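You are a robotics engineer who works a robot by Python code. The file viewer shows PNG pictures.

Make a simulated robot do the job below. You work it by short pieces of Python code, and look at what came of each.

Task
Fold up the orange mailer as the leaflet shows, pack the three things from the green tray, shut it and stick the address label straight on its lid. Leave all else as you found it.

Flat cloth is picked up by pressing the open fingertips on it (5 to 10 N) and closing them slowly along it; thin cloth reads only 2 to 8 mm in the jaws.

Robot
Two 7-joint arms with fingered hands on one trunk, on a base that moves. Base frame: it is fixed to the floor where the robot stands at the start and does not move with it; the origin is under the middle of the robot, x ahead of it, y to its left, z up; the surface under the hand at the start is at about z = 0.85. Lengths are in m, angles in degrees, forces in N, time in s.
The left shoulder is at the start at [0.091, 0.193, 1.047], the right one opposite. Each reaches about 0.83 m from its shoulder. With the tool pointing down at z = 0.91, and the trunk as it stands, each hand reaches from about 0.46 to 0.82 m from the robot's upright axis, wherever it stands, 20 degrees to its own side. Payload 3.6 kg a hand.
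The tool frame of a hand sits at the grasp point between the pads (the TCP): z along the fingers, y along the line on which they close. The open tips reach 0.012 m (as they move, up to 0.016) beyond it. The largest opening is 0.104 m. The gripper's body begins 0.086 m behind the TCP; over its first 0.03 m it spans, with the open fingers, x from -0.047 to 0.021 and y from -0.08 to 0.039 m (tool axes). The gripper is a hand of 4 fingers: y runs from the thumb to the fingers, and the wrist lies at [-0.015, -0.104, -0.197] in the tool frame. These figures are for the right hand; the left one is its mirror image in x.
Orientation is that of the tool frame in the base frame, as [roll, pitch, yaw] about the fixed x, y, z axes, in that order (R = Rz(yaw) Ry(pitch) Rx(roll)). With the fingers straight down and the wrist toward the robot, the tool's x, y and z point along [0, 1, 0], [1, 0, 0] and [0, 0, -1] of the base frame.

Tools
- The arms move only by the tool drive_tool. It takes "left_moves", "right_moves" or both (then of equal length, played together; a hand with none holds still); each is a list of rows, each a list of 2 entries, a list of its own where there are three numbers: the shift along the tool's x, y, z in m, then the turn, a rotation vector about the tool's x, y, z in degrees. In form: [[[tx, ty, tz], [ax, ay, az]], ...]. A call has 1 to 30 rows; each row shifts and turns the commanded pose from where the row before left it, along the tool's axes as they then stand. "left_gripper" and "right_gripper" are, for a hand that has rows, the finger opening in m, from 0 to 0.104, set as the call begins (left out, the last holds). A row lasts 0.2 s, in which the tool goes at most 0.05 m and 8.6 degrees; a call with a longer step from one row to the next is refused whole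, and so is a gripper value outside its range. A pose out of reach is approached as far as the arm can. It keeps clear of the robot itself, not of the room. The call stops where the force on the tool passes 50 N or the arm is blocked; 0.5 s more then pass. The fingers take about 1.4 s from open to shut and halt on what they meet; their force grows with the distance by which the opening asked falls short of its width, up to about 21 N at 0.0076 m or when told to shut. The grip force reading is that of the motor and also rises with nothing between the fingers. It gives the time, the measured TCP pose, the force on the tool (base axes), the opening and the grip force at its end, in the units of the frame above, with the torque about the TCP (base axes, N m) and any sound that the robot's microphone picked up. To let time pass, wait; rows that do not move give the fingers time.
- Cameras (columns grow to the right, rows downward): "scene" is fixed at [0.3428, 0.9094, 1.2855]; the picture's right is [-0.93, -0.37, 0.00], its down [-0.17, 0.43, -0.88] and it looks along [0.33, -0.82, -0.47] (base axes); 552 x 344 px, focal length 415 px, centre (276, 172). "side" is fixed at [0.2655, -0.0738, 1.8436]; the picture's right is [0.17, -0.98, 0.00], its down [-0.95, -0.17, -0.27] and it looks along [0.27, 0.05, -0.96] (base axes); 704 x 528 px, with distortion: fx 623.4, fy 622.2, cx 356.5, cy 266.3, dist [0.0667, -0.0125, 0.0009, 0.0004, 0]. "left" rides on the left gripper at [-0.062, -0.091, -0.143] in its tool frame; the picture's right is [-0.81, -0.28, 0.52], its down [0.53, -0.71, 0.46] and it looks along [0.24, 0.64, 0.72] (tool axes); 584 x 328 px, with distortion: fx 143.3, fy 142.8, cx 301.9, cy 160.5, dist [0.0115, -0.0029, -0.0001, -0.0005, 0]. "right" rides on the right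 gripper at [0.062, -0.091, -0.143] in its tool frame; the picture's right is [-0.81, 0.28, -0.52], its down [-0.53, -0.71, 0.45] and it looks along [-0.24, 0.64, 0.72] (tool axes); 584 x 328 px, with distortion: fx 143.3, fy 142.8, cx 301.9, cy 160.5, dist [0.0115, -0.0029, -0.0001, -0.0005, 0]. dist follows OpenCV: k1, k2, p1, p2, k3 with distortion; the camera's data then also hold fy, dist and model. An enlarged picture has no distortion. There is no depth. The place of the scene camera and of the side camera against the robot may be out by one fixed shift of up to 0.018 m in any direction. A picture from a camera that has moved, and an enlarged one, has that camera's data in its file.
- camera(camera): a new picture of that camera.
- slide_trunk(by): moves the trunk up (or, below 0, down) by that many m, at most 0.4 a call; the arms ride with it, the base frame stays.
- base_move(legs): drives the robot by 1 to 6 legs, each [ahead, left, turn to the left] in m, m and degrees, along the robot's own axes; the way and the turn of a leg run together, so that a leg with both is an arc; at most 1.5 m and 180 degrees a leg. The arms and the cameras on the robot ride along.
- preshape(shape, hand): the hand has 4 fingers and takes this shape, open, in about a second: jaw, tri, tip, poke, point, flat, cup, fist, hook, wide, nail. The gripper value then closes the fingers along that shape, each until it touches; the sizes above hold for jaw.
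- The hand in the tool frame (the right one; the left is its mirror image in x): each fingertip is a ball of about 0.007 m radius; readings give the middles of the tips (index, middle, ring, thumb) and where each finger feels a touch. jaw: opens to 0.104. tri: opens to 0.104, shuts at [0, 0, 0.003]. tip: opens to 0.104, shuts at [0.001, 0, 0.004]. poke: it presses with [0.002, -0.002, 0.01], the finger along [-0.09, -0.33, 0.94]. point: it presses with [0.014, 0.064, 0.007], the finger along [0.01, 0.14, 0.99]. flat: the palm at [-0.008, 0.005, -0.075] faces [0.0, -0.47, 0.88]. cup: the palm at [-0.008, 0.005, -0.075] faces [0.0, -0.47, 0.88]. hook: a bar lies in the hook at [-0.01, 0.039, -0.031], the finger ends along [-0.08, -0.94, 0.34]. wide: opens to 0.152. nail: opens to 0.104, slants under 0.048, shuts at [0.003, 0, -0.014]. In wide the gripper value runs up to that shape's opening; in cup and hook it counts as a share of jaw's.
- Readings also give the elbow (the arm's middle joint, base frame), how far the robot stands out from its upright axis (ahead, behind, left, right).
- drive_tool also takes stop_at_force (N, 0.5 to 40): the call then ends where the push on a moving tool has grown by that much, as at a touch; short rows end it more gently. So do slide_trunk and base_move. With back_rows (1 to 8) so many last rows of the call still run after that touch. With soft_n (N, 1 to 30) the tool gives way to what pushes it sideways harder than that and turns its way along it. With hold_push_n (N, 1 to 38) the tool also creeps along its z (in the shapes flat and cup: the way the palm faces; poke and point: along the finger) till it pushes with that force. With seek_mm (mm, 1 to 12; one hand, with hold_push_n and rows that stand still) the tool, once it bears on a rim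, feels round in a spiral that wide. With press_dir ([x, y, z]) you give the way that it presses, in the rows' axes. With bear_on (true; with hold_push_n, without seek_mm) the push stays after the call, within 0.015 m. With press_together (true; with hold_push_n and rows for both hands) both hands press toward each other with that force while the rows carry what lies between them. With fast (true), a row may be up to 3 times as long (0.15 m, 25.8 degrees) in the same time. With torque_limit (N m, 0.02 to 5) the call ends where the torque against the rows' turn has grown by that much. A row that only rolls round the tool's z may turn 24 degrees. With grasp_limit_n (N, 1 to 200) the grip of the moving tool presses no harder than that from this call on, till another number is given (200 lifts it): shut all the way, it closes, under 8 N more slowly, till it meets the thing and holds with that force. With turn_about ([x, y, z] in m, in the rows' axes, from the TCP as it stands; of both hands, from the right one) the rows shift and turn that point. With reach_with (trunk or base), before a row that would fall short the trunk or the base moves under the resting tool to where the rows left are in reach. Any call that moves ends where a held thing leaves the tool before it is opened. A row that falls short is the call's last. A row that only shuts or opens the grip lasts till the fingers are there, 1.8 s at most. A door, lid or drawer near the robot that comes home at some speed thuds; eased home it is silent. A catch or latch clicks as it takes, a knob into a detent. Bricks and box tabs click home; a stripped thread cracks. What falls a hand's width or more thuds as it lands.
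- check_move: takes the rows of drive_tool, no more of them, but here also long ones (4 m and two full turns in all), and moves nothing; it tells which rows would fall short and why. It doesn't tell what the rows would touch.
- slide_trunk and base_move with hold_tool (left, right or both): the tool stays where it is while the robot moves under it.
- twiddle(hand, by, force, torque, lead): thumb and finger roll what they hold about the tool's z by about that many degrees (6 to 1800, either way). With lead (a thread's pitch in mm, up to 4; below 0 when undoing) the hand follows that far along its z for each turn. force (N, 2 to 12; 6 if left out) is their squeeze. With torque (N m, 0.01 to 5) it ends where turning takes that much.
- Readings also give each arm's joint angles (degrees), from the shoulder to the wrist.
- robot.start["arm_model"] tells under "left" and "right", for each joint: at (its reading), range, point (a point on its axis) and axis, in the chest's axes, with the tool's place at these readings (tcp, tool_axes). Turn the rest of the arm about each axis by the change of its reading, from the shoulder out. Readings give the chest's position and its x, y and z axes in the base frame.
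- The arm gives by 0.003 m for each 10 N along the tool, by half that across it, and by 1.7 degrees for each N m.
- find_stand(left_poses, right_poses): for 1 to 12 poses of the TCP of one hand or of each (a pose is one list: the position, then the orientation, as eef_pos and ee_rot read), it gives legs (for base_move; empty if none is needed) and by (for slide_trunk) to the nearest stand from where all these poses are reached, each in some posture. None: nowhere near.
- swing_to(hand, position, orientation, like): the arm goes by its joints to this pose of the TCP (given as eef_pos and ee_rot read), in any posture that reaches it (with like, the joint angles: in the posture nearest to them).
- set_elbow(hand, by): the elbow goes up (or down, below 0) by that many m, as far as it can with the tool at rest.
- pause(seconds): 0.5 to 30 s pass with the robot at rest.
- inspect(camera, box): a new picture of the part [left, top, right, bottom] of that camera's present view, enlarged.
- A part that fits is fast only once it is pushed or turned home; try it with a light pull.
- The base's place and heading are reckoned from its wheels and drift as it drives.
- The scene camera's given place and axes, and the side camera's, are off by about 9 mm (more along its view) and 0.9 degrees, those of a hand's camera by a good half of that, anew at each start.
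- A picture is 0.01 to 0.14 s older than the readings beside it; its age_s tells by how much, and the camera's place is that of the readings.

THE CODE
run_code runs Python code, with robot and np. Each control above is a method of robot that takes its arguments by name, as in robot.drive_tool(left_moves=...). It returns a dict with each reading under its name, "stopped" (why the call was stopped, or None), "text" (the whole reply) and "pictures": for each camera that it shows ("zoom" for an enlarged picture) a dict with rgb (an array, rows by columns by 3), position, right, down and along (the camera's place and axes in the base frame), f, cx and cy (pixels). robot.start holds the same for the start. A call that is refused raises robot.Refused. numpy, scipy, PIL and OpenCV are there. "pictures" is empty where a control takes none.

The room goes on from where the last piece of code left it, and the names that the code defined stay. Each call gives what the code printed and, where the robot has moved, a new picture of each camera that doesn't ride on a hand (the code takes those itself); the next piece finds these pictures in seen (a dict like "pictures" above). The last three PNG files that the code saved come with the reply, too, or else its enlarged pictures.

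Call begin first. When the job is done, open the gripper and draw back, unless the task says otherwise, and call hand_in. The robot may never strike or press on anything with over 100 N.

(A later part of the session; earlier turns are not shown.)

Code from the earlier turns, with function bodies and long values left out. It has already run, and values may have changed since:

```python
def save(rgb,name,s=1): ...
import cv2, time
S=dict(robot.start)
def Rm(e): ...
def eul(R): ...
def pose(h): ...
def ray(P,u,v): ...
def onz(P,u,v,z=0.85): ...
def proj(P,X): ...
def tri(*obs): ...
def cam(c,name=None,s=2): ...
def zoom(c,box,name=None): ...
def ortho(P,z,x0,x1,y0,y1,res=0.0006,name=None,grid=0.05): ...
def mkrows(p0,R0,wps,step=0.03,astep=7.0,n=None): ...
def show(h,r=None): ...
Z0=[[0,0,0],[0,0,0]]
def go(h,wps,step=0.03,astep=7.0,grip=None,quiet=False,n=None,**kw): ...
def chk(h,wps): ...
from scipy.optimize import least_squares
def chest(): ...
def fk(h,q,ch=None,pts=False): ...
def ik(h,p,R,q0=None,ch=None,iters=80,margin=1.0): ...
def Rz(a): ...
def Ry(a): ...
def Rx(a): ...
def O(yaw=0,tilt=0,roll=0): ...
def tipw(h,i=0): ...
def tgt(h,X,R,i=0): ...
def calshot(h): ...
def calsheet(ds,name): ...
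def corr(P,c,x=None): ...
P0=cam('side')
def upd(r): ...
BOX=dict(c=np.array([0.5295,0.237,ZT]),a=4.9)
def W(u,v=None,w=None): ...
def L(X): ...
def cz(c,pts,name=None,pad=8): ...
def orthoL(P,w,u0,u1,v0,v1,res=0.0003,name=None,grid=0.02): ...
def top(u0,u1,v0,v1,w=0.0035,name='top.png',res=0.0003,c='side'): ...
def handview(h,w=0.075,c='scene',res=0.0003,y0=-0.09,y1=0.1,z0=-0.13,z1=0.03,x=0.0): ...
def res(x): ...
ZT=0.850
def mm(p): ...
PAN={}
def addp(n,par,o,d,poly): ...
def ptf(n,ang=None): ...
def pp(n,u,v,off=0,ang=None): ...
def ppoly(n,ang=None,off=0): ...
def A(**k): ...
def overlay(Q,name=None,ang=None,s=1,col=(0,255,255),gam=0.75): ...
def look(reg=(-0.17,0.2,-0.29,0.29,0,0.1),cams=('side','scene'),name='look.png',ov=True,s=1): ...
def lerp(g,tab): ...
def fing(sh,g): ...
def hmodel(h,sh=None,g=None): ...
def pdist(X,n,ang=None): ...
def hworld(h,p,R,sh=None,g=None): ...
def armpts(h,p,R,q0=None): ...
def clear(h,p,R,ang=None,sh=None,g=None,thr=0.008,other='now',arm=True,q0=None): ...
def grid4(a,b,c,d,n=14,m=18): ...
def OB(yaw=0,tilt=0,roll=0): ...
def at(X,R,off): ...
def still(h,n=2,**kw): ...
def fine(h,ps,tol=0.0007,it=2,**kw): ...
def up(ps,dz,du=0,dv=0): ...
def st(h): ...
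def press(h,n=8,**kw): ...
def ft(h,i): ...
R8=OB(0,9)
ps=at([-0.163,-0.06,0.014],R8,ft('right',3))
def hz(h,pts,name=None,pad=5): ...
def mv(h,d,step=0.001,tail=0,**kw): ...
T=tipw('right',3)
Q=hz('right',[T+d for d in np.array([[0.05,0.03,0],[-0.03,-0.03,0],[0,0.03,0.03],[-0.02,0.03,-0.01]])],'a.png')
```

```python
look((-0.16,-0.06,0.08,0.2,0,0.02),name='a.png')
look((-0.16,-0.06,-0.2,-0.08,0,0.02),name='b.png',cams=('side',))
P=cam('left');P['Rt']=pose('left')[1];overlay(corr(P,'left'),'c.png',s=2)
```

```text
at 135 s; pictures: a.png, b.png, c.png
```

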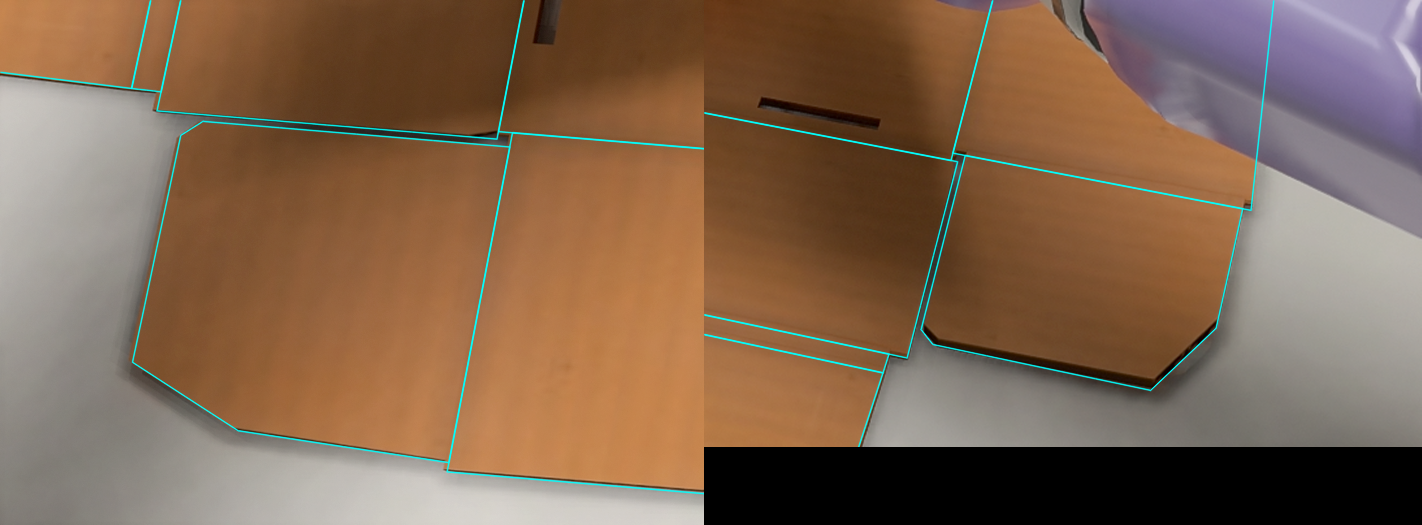

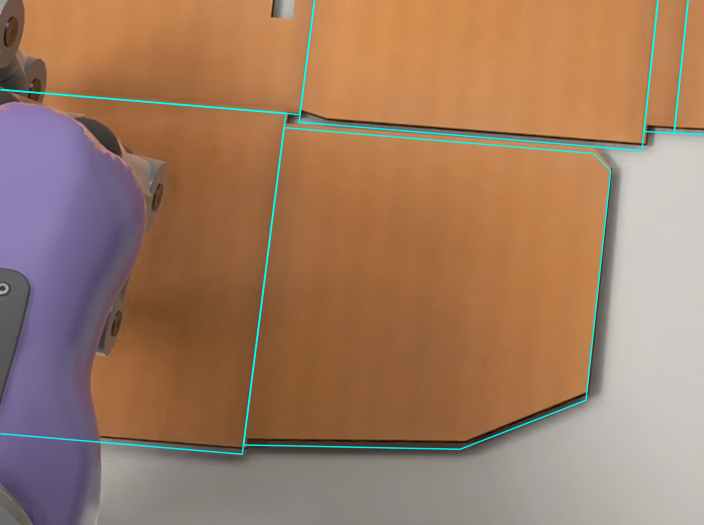

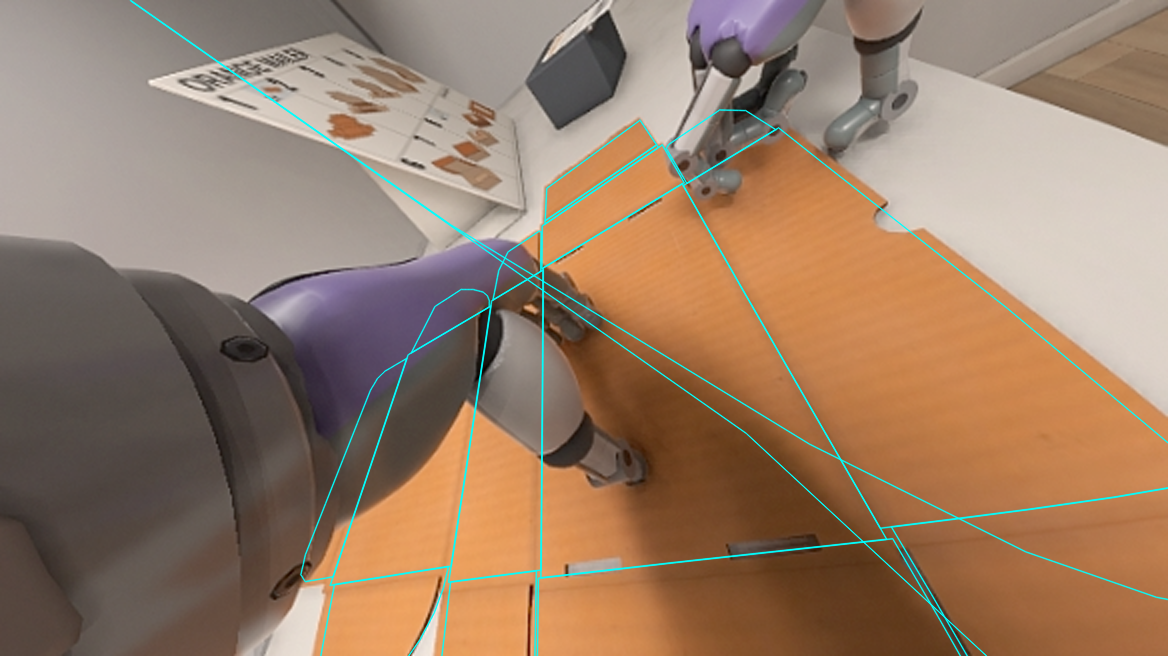

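```python
ps=at([-0.161,-0.062,0.012],R8,ft('right',3))
go('right',[up(ps,0.004),ps],step=0.004,quiet=True);st('right')
mv('right',[0,0,-0.007],stop_at_force=1.5)
def dirT(h,d): return (pose(h)[1].T@Rz(BOX['a'])@np.array(d,float)).tolist()
r=upd(robot.drive_tool(right_moves=[Z0]*6,hold_push_n=4,press_dir=dirT('right',[1,0,0])));st('right')
T=tipw('right',3)
Q=hz('left',[T+d for d in np.array([[0.04,0.03,0],[-0.03,-0.03,0],[0,0.03,0.03],[-0.02,0.03,-0.01]])],'a.png')
mv('right',[0,0,0.012],step=0.0015,hold_push_n=4,press_dir=dirT('right',[1,0,0]))
Q=hz('left',[T+d for d in np.array([[0.04,0.03,0],[-0.03,-0.03,0],[0,0.03,0.03],[-0.02,0.03,-0.01]])],'b.png');st('left')
```

```text
right t136 tcp [-127.6  -64.4    2.6] idx [-100.1, -63.6, 21.1] mid [-138.7, -73.4, 48.3] th [-160.3, -63.5, 12.7] F [-0.6  0.2  0.3] w 0.0456 touch None elb [0.2638, -0.1507, 0.9873]  
right t138 tcp [-126.6  -62.5   -1.5] idx [-99.1, -61.7, 17.0] mid [-137.7, -71.5, 44.2] th [-159.0, -61.1, 8.7] F [-0.8  0.2  0.6] w 0.0444 touch None elb [0.2641, -0.1481, 0.9832] stopped in row 5 (right hand): the force on the tool changed by as much as was asked; the  
right t139 tcp [-123.4  -62.7   -1.6] idx [-95.8, -61.9, 16.9] mid [-134.4, -71.7, 44.2] th [-155.6, -61.2, 7.1] F [-3.6 -1.3  0.1] w 0.0457 touch [None, None, None, [-0.0024, -0.0266, -0.0066]] elb [0.267, -0.1453, 0.9885]  
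right t142 tcp [-117.5  -62.9   10.8] idx [-90.0, -62.1, 29.3] mid [-128.6, -71.9, 56.5] th [-149.2, -61.7, 21.2] F [-0.1  0.6  0.4] w 0.0455 touch None elb [0.2697, -0.1446, 0.9887]  
left t142 tcp [17.4 28.5 13. ] idx [20.1, -21.4, 9.9] mid [37.0, -17.6, 9.2] th [9.5, 76.8, 9.3] F [ 0.7 -1.   8. ] w 0.0851 touch [None, [0.0084, 0.0508, 0.0121], None, [-0.0018, -0.055, 0.0099]] elb [0.2825, 0.52, 1.0268]
at 142 s; pictures: scene, side, a.png, b.png
```

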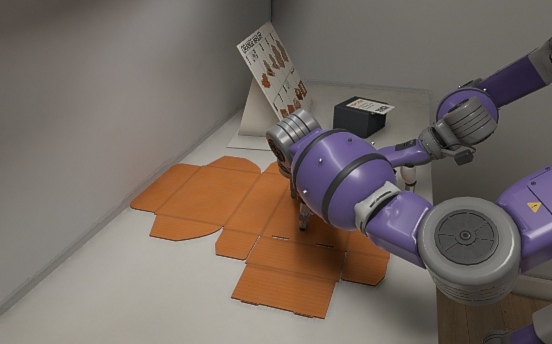

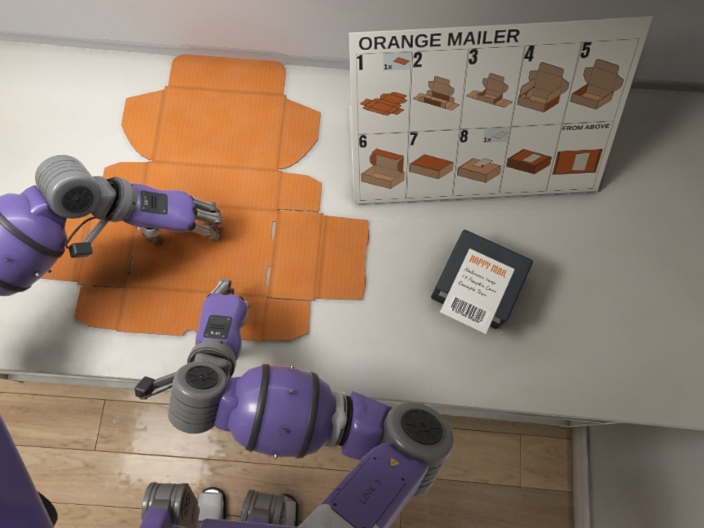

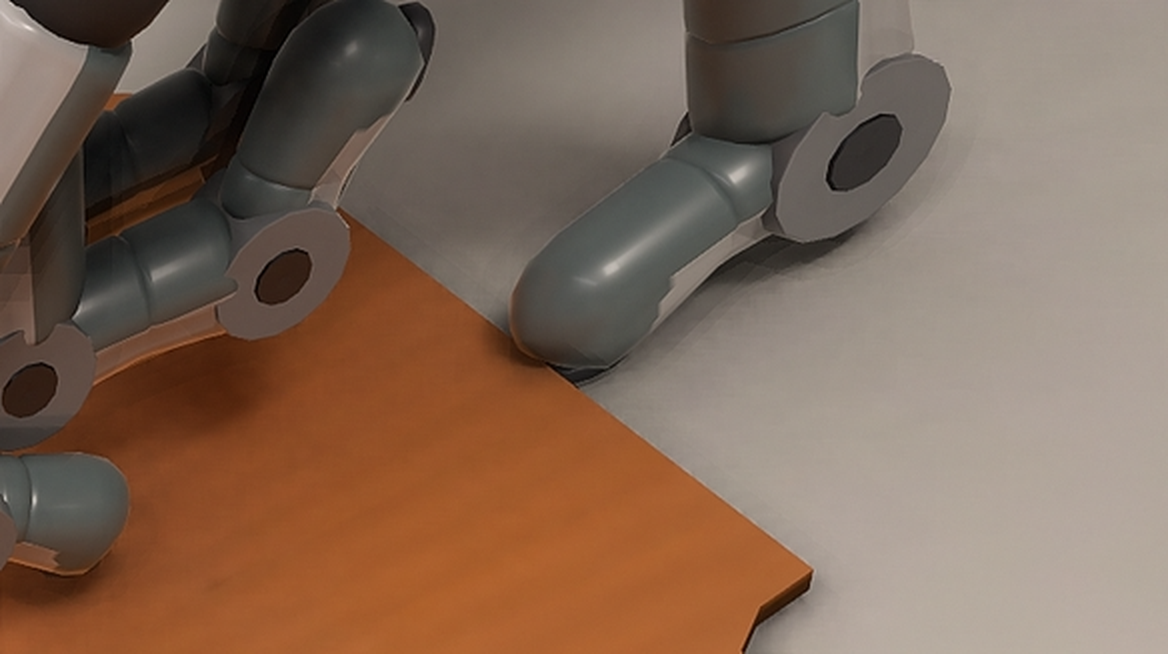

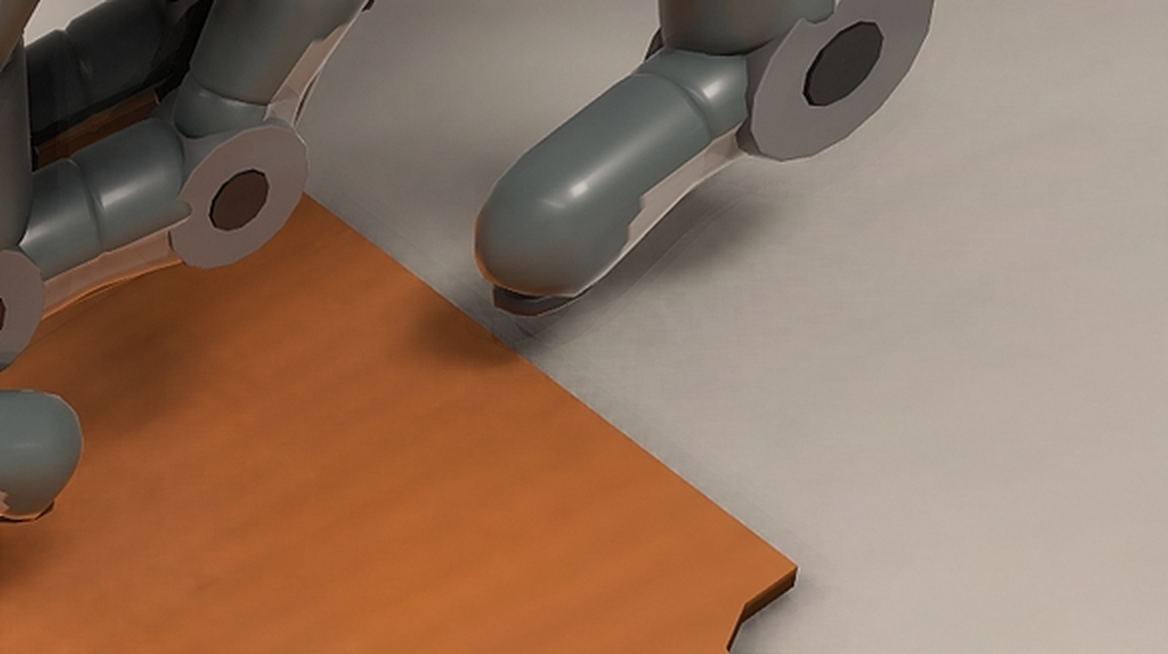

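```python
def overlay(Q,name=None,ang=None,s=1,col=(0,255,255),gam=0.75,off=0):
    im=np.clip(255*(np.asarray(Q['rgb'])/255.)**gam,0,255).astype(np.uint8)
    if s!=1: im=cv2.resize(im,None,fx=s,fy=s,interpolation=cv2.INTER_CUBIC)
    if col is not None:
      for n in PAN:
        q=W(ppoly(n,ang,off));q=np.vstack([np.linspace(q[i],q[(i+1)%len(q)],8) for i in range(len(q))])
        D=q-Q['position'];ok=(D@Q['along'])>0.3*np.linalg.norm(D,axis=1)
        uv=(proj(Q,q)+0.5)*s-0.5;ok&=np.abs(uv).max(1)<1e4
        for i in range(len(q)-1):
            if ok[i] and ok[i+1]: cv2.line(im,tuple(np.round(uv[i]*8).astype(int).tolist()),tuple(np.round(uv[i+1]*8).astype(int).tolist()),col,1,cv2.LINE_AA,3)
    if name: save(im,name)
    return im
def regbox(obs,w=0.003):
    # obs: list of (model uv, world point)
    M=np.array([o[0] for o in obs],float)[:,:2];X=np.array([o[1] for o in obs])[:,:2]
    mc,xc=M.mean(0),X.mean(0);H=(M-mc).T@(X-xc);a=np.arctan2(H[0,1]-H[1,0],H[0,0]+H[1,1])
    R=Rz(np.degrees(a))[:2,:2];BOX['a']=float(np.degrees(a));BOX['c']=np.r_[xc-R@mc,ZT];print(BOX,np.round((X-(M@R.T+BOX['c'][:2]))*1000,1).tolist())
Qa=top(-0.17,0.1,-0.3,-0.05,w=0.003,name='a.png');Qb=top(0.2,0.39,-0.21,0.21,w=0.003,name='b.png',res=0.0004)
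look((-0.16,-0.06,0.08,0.2,0,0.02),name='c.png',ov=False)
```

```text
at 142 s; pictures: a.png, b.png, c.png
```

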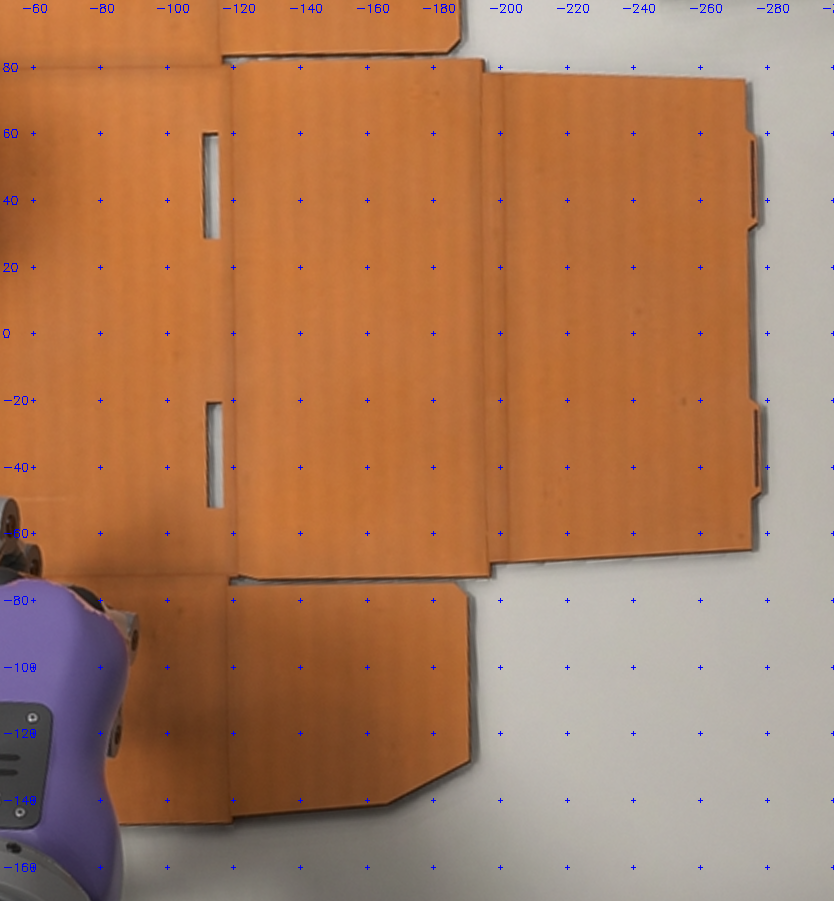

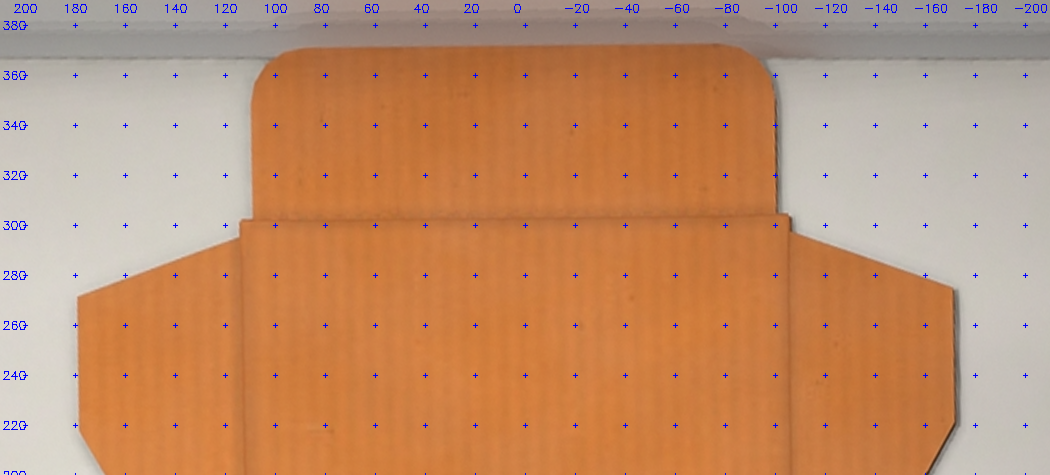

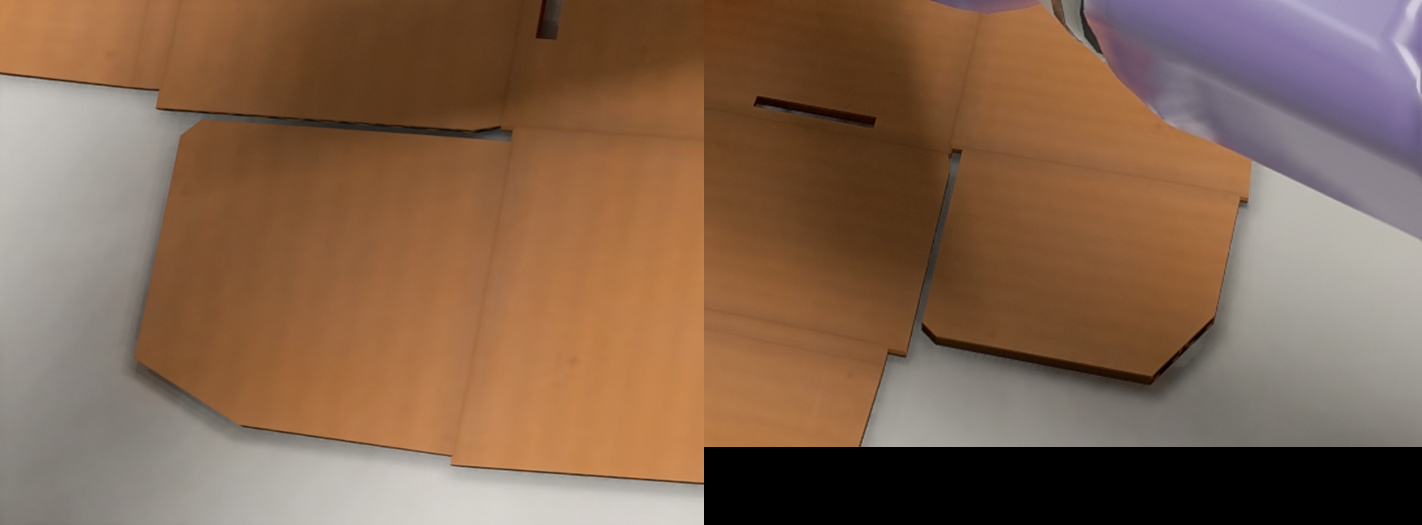

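```python
def px(reg,res,i,j,w=0.003): return W(reg[1]-j*res,reg[3]-i*res,w)
ra=(-0.17,0.1,-0.3,-0.05);rb=(0.2,0.39,-0.21,0.21)
regbox([(mm((70.6,-275.3)),px(ra,0.0003,745,79)),(mm((-70.6,-275.3)),px(ra,0.0003,752,550)),(mm((270.3,175.2)),px(rb,0.0004,77,297)),(mm((270.3,-175.2)),px(rb,0.0004,953,288))])
mv('right',[-0.01,0,0.03],step=0.02)
upd(robot.preshape(shape='tip',hand='right'));still('right',2,right_gripper=0.104);print(S['right_fingertips'])
press('left',15)
for t in(5,20,35):
    ps=at([-0.158,-0.045,0.008],OB(0,t),ft('right',3));q,e,P=ik('right',*ps);print(t,np.round(q),np.round(P[3],2),clear('right',*ps));print(chk('right',[ps])['text'].split('\n')[0])
```

```text
{'c': array([0.5325, 0.2385, 0.85  ]), 'a': 5.620610393604111} [[-0.1, -0.1], [-0.4, -0.6], [0.4, 0.6], [0.1, 0.1]]
right t142 tcp [-130.5  -61.3   41.4] idx [-103.0, -60.8, 59.9] mid [-141.6, -70.1, 87.1] th [-162.2, -59.8, 51.8] F [ 0.1 -0.8 -0.1] w 0.0456 touch None elb [0.2765, -0.1413, 0.9923]  
[[0.0002, 0.0579, 0.0021], [-0.0091, -0.0036, -0.0469], [-0.0254, -0.0063, -0.0551], [0.0014, -0.0593, 0.0004]]
left t145 tcp [14.7 27.5 12.9] idx [16.9, -22.4, 9.9] mid [33.4, -19.2, 10.9] th [7.8, 77.2, 9.3] F [ 1.5 -1.4 15. ] w 0.085 touch [None, [0.0088, 0.0501, 0.0116], None, [-0.0034, -0.0562, 0.0098]] elb [0.2833, 0.5181, 1.026]  
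5 [ 69.  32. -71. 127.  11. -96.  74.] [ 0.29 -0.13  0.99] base:itip 5, F:ttip -2, table:ttip -0
every row is in reach
20 [ 66.  33. -79. 133. -10. -96.  78.] [ 0.27 -0.13  0.98] F:ttip -1, table:ttip 1
every row is in reach
35 [ 64.  34. -88. 134. -33. -95.  83.] [ 0.26 -0.14  0.97] F:ttip -1, table:ttip 2
every row is in reach
at 146 s; pictures: scene, side
```

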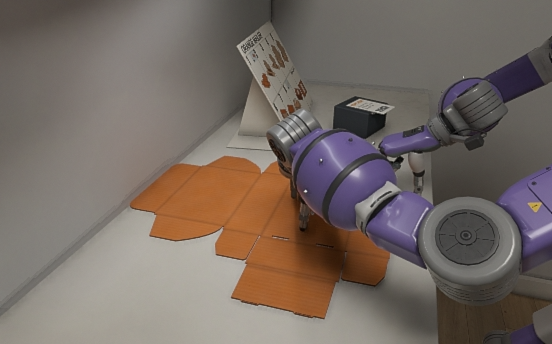

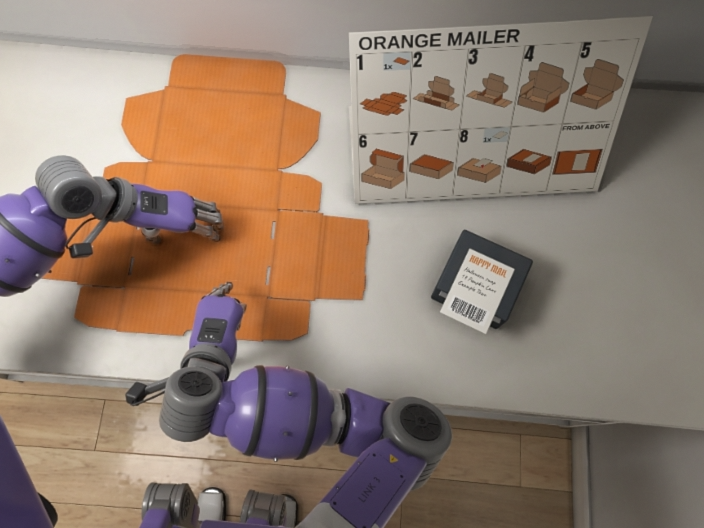

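```python
def drv(h,wps,step=0.03,astep=7,n=None,tail=0,grip=None,**kw):
    p,R=pose(h);rows=mkrows(p,R,wps,step,astep,n)+[Z0]*tail
    assert len(rows)<=30,len(rows)
    if grip is not None: kw[h+'_gripper']=grip
    r=upd(robot.drive_tool(**{h+'_moves':rows},**kw));st(h);return r
TH=ft('right',3)
ps=at([-0.163,-0.045,0.013],OB(0,8),TH)
go('right',[up(ps,0.02),ps],step=0.02,quiet=True);fine('right',ps);st('right')
mv('right',[0,0,-0.008],stop_at_force=1.5)
r=upd(robot.drive_tool(right_moves=[Z0]*8,hold_push_n=4,press_dir=dirT('right',[1,0,0])));st('right')
T=tipw('right',3)
BX=np.array([[0.04,0.03,0],[-0.03,-0.03,0],[0,0.03,0.03],[-0.02,0.03,-0.01]])
Q=hz('left',T+BX,'a.png')
X=L(T)
drv('right',[at(X+[0,0,0.003],OB(0,20),ft('right',3)),at(X+[0,0,0.012],OB(0,28),ft('right',3))],n=[7,7],hold_push_n=4,press_dir=dirT('right',[1,0,0]))
Q=hz('left',T+BX,'b.png');st('left')
```

```text
right t150 tcp [-104.   -47.3   21.2] idx [-46.3, -47.3, 27.1] mid [-114.0, -56.3, 67.2] th [-162.6, -45.7, 12.7] F [ 0.1  0.4 -0.8] w 0.0971 touch None elb [0.2838, -0.1307, 0.9907]  
right t152 tcp [-104.3  -45.8   16.6] idx [-46.7, -45.7, 22.5] mid [-114.3, -54.9, 62.5] th [-164.3, -45.7, 7.4] F [-0.8  0.3  1. ] w 0.0972 touch [None, None, None, [0.0001, -0.0604, 0.0078]] elb [0.2814, -0.1294, 0.9893] stopped in row 7 (right hand): the force on the tool changed by as much as was asked; the  
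right t154 tcp [-98.5 -48.4  16.1] idx [-40.9, -48.1, 21.8] mid [-108.4, -57.2, 62.1] th [-155.7, -47.0, 7.9] F [-2.4  0.4  2.2] w 0.0946 touch [None, None, None, [0.0027, -0.0591, 0.0069]] elb [0.2868, -0.1273, 0.9899]  
right t158 tcp [-89.3 -46.6  50.3] idx [-37.3, -46.7, 75.9] mid [-114.8, -55.8, 89.8] th [-141.9, -45.4, 20.0] F [ 0.2 -0.3  0. ] w 0.1039 touch None elb [0.2684, -0.1357, 0.9788]  
left t158 tcp [14.7 27.5 12.8] idx [17.2, -22.7, 9.1] mid [33.4, -18.7, 12.0] th [7.8, 77.2, 9.2] F [ 0.1 -1.  13.6] w 0.0846 touch [None, [0.008, 0.0503, 0.0116], None, [-0.0031, -0.0559, 0.0097]] elb [0.2833, 0.5181, 1.026]
at 158 s; pictures: scene, side, a.png, b.png
```

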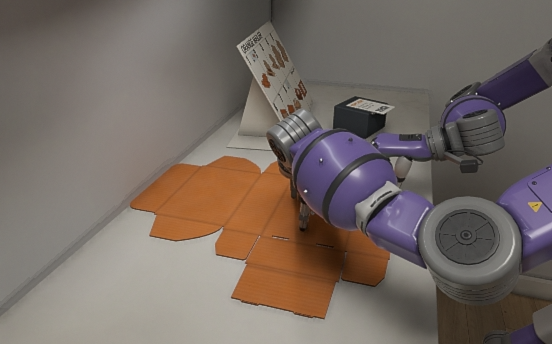

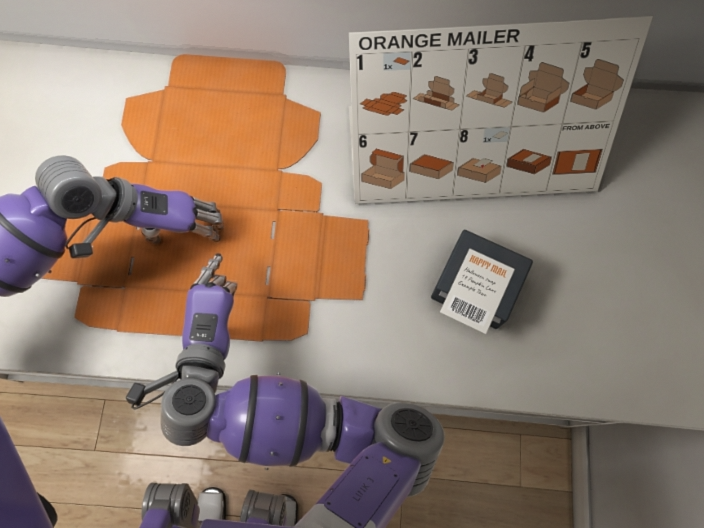

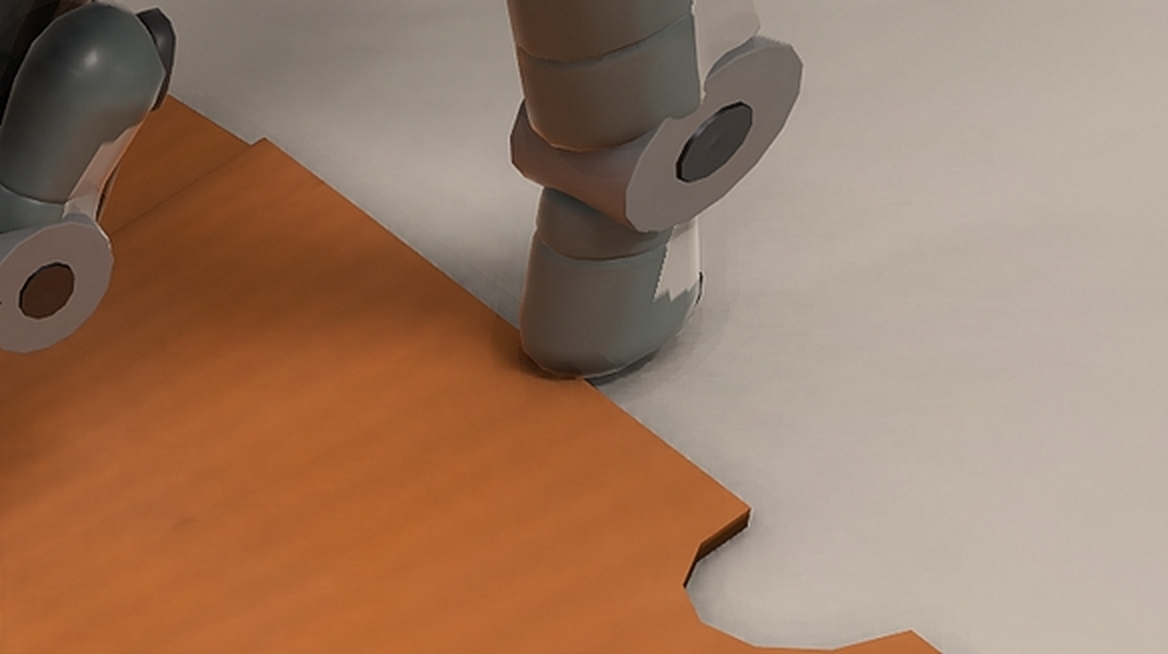

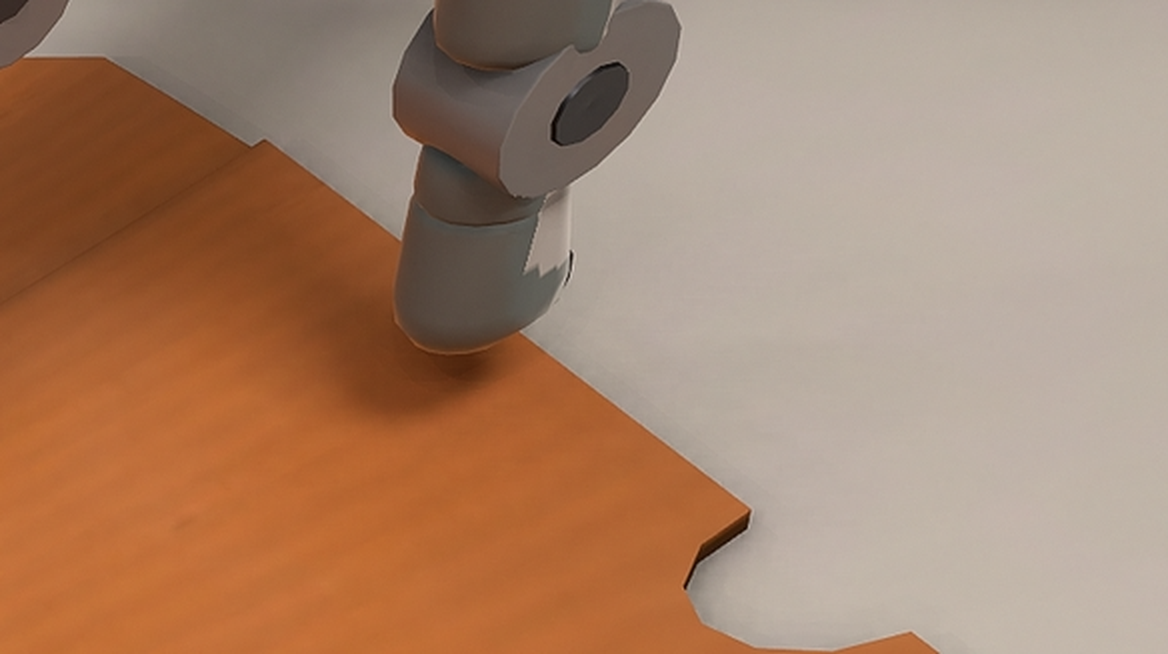

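```python
A_=corr(P0,'side')
E=np.array([onz(A_,*p,ZT) for p in[(20,371.5),(150,381),(330,394)]]);print(E,L(E))
Qe=top(-0.26,-0.17,0.1,0.3,w=0.0,name='a.png')
mv('right',[0,-0.02,0.05],step=0.02)
upd(robot.preshape(shape='nail',hand='right'));still('right',2,right_gripper=0.045)
TH=ft('right',3)
for v,yaw,t in[(-0.1,0,10),(-0.1,20,10),(-0.1,40,10),(-0.1,40,25),(-0.06,40,15),(-0.1,60,15)]:
    ps=at([-0.25,v,-0.01],OB(yaw,t),TH);q,e,P=ik('right',*ps);print(v,yaw,t,np.round(q),np.round(P[3],2),round(e,4));print(chk('right',[up(ps,0.06),ps])['text'].split('\n')[0])
```

```text
[[ 0.2842  0.4708  0.85  ]
 [ 0.3025  0.2675  0.85  ]
 [ 0.33   -0.0174  0.85  ]] [[-0.2243  0.2556 -0.    ]
 [-0.2261  0.0515 -0.    ]
 [-0.2266 -0.2348 -0.    ]]
right t160 tcp [-89.8 -67.2 101.5] idx [-37.8, -67.2, 126.9] mid [-115.1, -76.4, 141.1] th [-142.6, -66.2, 71.4] F [1.  0.1 0.2] w 0.1039 touch None elb [0.2825, -0.1503, 1.003]  
-0.1 0 10 [ 52.  45. -84. 143. -17. -96.  83.] [ 0.2  -0.19  0.98] 0.0137
right hand would fall short: row 1, 2 (row 1: joint 4 at its end (1 is at the shoulder); short by 0.119 m and 15.0 degrees; the last pose is in reach with the trunk moved by 0.05 m; with reach_with the robot looks for a place from which the rows are in reach)
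-0.1 20 10 [ 61.  55. -90. 143. -10. -72.  75.] [ 0.21 -0.23  1.03] 0.0164
right hand would fall short: row 1, 2 (row 1: joint 4 at its end (1 is at the shoulder); short by 0.122 m and 22.0 degrees; the last pose is in reach with the trunk moved by 0.05 m; with reach_with the robot looks for a place from which the rows are in reach)
-0.1 40 10 [ 67.  63. -91. 143.   1. -51.  59.] [ 0.21 -0.25  1.06] 0.0052
right hand would fall short: row 1, 2 (row 1: joint 4 at its end (1 is at the shoulder); short by 0.129 m and 38.0 degrees; another posture of the arm reaches the last pose; with reach_with the robot looks for a place from which the rows are in reach)
-0.1 40 25 [ 56.  68. -90. 142. -32. -40.  78.] [ 0.17 -0.27  1.07] 0.0
right hand would fall short: row 1, 2 (row 1: joint 4 at its end (1 is at the shoulder); short by 0.127 m and 35.0 degrees; another posture of the arm reaches the last pose; with reach_with the robot looks for a place from which the rows are in reach)
-0.06 40 15 [ 64.  55. -91. 143.  -8. -56.  63.] [ 0.22 -0.23  1.03] 0.001
right hand would fall short: row 1, 2 (row 1: joint 4 at its end (1 is at the shoulder); short by 0.127 m and 36.0 degrees; another posture of the arm reaches the last pose; with reach_with the robot looks for a place from which the rows are in reach)
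-0.1 60 15 [ 76.  68. -98. 139.  13. -27.  40.] [ 0.21 -0.27  1.09] 0.0
right hand would fall short: row 1, 2 (row 1: joint 4 at its end (1 is at the shoulder); short by 0.138 m and 55.0 degrees; another posture of the arm reaches the last pose; with reach_with the robot looks for a place from which the rows are in reach)
at 162 s; pictures: scene, side, a.png
```

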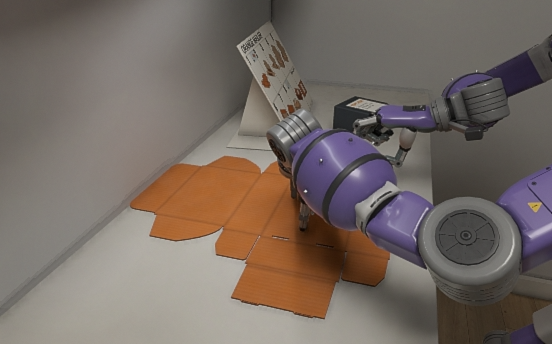

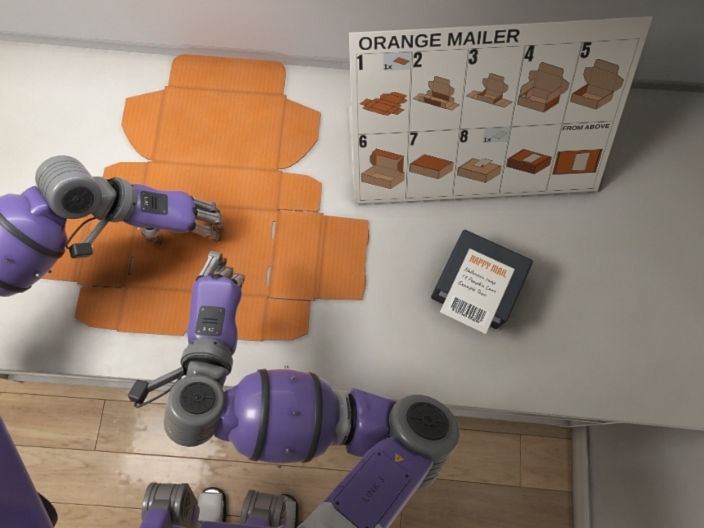

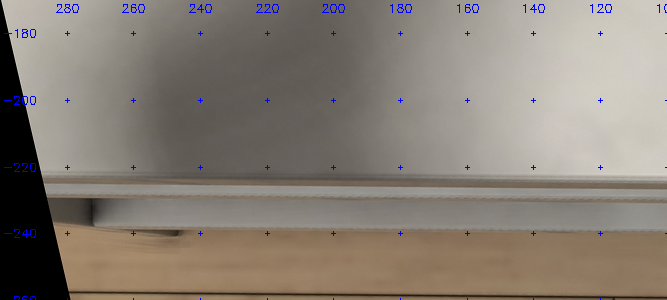

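```python
p,R=pose('right');go('right',[(p+[0.0,-0.16,0.06],OB(20,15))],step=0.04,quiet=True);st('right')
r=mv('left',[-0.095,0,0],step=0.005,hold_push_n=8);print(r['text'][-300:])
mv('left',[0,0,0.05],step=0.02)
```

```text
right t163 tcp [-90.4 -87.6 108.5] idx [-69.5, -85.6, 133.9] mid [-114.1, -97.5, 149.0] th [-124.3, -87.4, 108.8] F [ 0.1 -0.1  0.2] w 0.0451 touch None elb [0.2715, -0.1771, 1.017]  
left t167 tcp [-78.9  29.4  14.1] idx [-76.7, -19.0, 10.7] mid [-59.4, -16.7, 11.7] th [-85.0, 78.1, 10.1] F [3.7 0.4 7.9] w 0.0842 touch [None, [0.0081, 0.0517, 0.0115], None, [-0.0017, -0.0548, 0.011]] elb [0.2334, 0.5644, 1.0087]  
tool's z of: [140.0, -100.0]
trunk travel left (down, up): [-0.424, 0.113]
robot x, y, heading: [0.0003, 0.1884, 4.3]
stands out: [0.507, 0.26, 0.433, 0.454]
chest position: [0.048, 0.1915, 1.2001]
chest axes: [[0.895, 0.0653, -0.4412], [-0.0728, 0.9973, 0.0], [0.44, 0.0321, 0.8974]]
stops so far: 1
left t168 tcp [-81.6  28.5  60.9] idx [-79.1, -22.0, 57.3] mid [-61.6, -19.6, 56.5] th [-89.5, 78.9, 57.7] F [-0.9 -0.2  0. ] w 0.0852 touch None elb [0.2456, 0.5628, 1.0231]
at 168 s; pictures: scene, side
```

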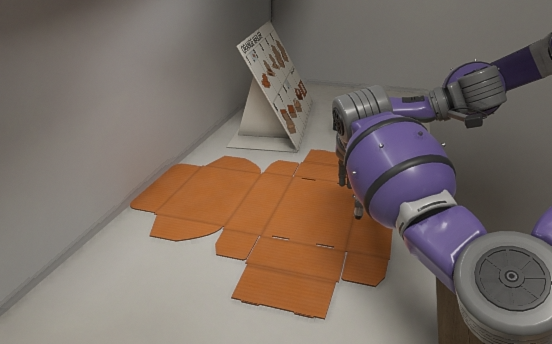

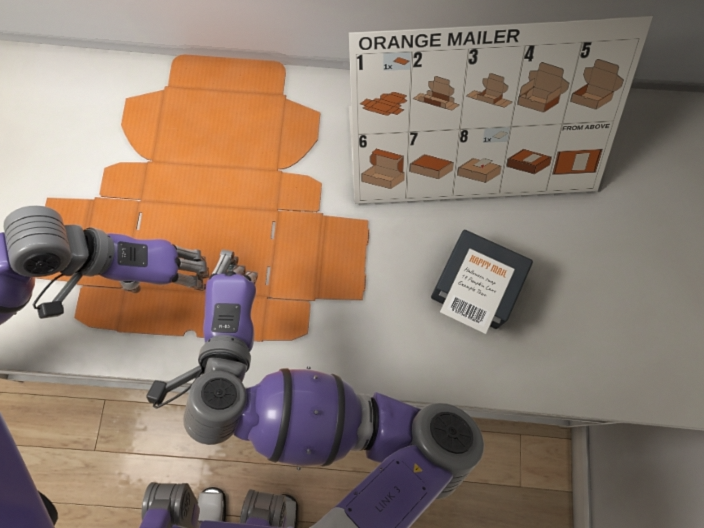

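```python
def go(h,wps,step=0.03,astep=7.0,grip=None,quiet=False,n=None,**kw):
    p0,R0=pose(h);rows=mkrows(p0,R0,wps,step,astep,n)
    for i in range(0,len(rows),30):
        a={h+'_moves':rows[i:i+30]}
        if grip is not None:a[h+'_gripper']=grip
        r=upd(robot.drive_tool(**a,**kw))
        if r['stopped']: break
    err=np.linalg.norm(pose(h)[0]-wps[-1][0])
    if not quiet: st(h)
    if r['stopped'] and 'stop_at_force' not in kw: raise Exception('STOP '+r['stopped'])
    if err>0.012 and not r['stopped'] and 'hold_push_n' not in kw: print(r['text']);raise Exception('SHORT %.3f'%err)
    return r
r=upd(robot.slide_trunk(by=0.07));print(S['chest position'],S['trunk travel left (down, up)'],r['stopped']);st('left');st('right')
print(S['right_joint angles'])
print(chk('right',[(W(-0.06,-0.22,0.15),OB(20,15))])['text'].split('\n')[0])
go('right',[(W(-0.06,-0.22,0.15),OB(20,15))],step=0.04)
upd(robot.preshape(shape='tip',hand='left'));still('left',2,left_gripper=0.104)
pl=at([0.02,0.0,0.0105],OB(-80),[0,0,0.0025])
print(chk('left',[up(pl,0.05),pl])['text'].split('\n')[0])
go('left',[up(pl,0.05),up(pl,0.008)],step=0.04);fine('left',up(pl,0.005))
press('left',8)
r=mv('left',[-0.04,0,0],step=0.005,hold_push_n=8)
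```

```text
[0.0193, 0.1891, 1.2752] [-0.493, 0.043] None
left t170 tcp [-80.9  29.6 128.3] idx [-78.5, -20.9, 124.7] mid [-60.9, -18.5, 124.0] th [-88.6, 80.1, 125.1] F [-0.1 -0.3  0.3] w 0.0852 touch None elb [0.2269, 0.5446, 1.0947]  
right t170 tcp [-89.1 -87.7 177.5] idx [-68.2, -85.7, 202.8] mid [-112.7, -97.8, 218.0] th [-123.0, -87.5, 177.8] F [-1.   0.4 -0.5] w 0.0451 touch None elb [0.1582, -0.109, 0.9971]  
[32.3, 24.7, -38.2, 138.0, -11.0, -84.7, 41.2]
every row is in reach
right t171 tcp [ -61.  -219.7  151.7] idx [-37.3, -209.9, 172.4] mid [-72.5, -233.4, 196.1] th [-92.7, -229.4, 158.7] F [0.6 0.1 0.8] w 0.0451 touch None elb [0.1451, -0.2398, 1.0925]  
every row is in reach
left t174 tcp [20.1 -1.5 19.9] idx [28.9, -57.5, 17.5] mid [29.1, 3.7, 66.9] th [10.1, 58.4, 18.0] F [-0.1  0.3 -0.3] w 0.1019 touch None elb [0.2713, 0.4518, 1.0895]  
left t177 tcp [21.  -0.6 10.6] idx [30.6, -57.3, 7.1] mid [29.6, 4.6, 57.7] th [10.7, 58.5, 8.9] F [-1.3  2.3  9.1] w 0.103 touch [[-0.0006, 0.058, 0.0086], None, None, [-0.0002, -0.0603, 0.0072]] elb [0.2703, 0.4474, 1.089]  
left t179 tcp [-17.4  -0.2  10.8] idx [-7.1, -56.8, 8.4] mid [-8.9, 4.9, 57.9] th [-28.7, 58.2, 10.1] F [ 3.1 -1.2  7.5] w 0.0895 touch [[-0.0011, 0.0609, 0.0073], None, None, [-0.0008, -0.0599, 0.0073]] elb [0.2444, 0.4748, 1.0666]
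at 179 s; pictures: scene, side
```

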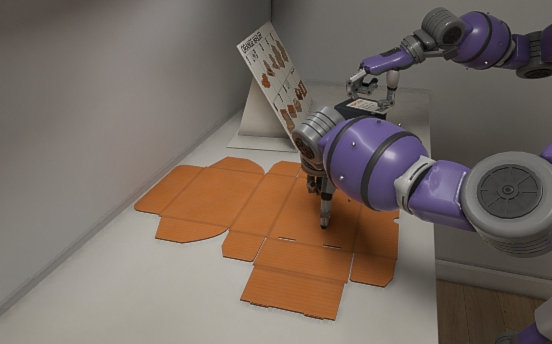

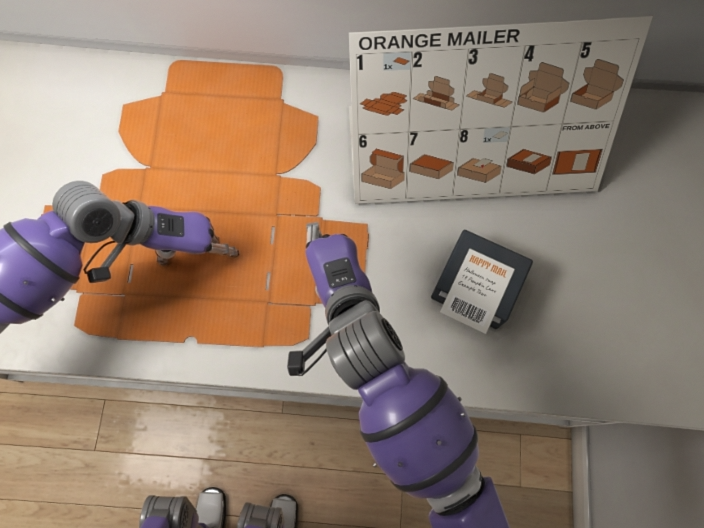

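```python
mv('left',[0,0,0.05],step=0.02)
go('left',[(W(-0.02,0.34,0.14),OB(-20,15))],step=0.04)
go('right',[(W(-0.06,-0.33,0.2),OB(20,15))],step=0.04)
upd(robot.preshape(shape='poke',hand='left'));upd(robot.preshape(shape='poke',hand='right'))
# edge-based fit of the model to pictures
def omask(Q):
    im=np.asarray(Q['rgb']).astype(float);r,g,b=im[...,0],im[...,1],im[...,2]
    return ((r-b)/(r+b+20)>0.22)&((r-g)/(r+g+20)>0.08)
def rmask(Q,ang=None,s=4):
    H,Wd=Q['rgb'].shape[:2];m=np.zeros((H,Wd),np.uint8)
    for n in PAN:
        for off in(0.0012,-0.0005):
            cv2.fillPoly(m,[np.round(proj(Q,W(ppoly(n,ang,off)))*16).astype(np.int32)],255,cv2.LINE_8,4)
    return m>0
def flatfit(Q,pans,it=3):
    from scipy import ndimage as ndi
    m=omask(Q);m=ndi.binary_closing(m,iterations=3)
    sd=ndi.distance_transform_edt(~m)-ndi.distance_transform_edt(m)
    pts=[]
    for n,i in pans:
        q=ppoly(n,None,0.0012);pts+=list(np.linspace(q[i],q[(i+1)%len(q)],10)[1:-1])
    pts=np.array(pts)
    def f(x):
        uv=proj(Q,np.r_[x[:2],ZT]+pts@Rz(x[2]).T);return ndi.map_coordinates(sd,uv[:,::-1].T,order=1,mode='nearest')
    x=np.r_[BOX['c'][:2],BOX['a']]
    for sc in(6,1): x=least_squares(f,x,loss='cauchy',f_scale=sc,x_scale=[0.001,0.001,0.3],diff_step=1e-4).x
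    BOX['c']=np.r_[x[:2],ZT];BOX['a']=float(x[2]);print(BOX,np.median(np.abs(f(x))))
Q=cz('side',[W(u,v,0) for u in(-0.18,0.38) for v in(-0.29,0.29)])
flatfit(Q,[(n+s_,i) for s_ in 'LR' for n,i in[('I',1),('I',3),('eB',1),('eB',3),('eF',1),('eF',3),('w',1),('w',2)]]+[('F',1)])
overlay(Q,'a.png',s=1.5)
```

```text
left t182 tcp [-19.5  -0.2  56. ] idx [-9.7, -55.7, 53.8] mid [-11.1, 5.2, 103.1] th [-29.5, 57.9, 55.2] F [-0.9 -0.2  0.6] w 0.0949 touch None elb [0.2504, 0.4861, 1.0788]  
left t185 tcp [-17.1 342.5 141.8] idx [32.9, 324.2, 151.2] mid [-28.1, 356.8, 186.5] th [-70.3, 362.6, 126.5] F [ 0.4 -0.2  0.8] w 0.0935 touch None elb [0.0552, 0.6722, 1.1473]  
right t186 tcp [ -61.  -329.9  199.6] idx [-37.3, -320.3, 220.4] mid [-72.7, -343.7, 244.0] th [-92.8, -339.5, 206.5] F [ 0.3 -0.2  0.1] w 0.0451 touch None elb [0.1117, -0.2959, 1.1789]  
{'c': array([0.5216, 0.2369, 0.85  ]), 'a': 6.482338308342996} 0.5144878624318906
at 189 s; pictures: scene, side, a.png
```

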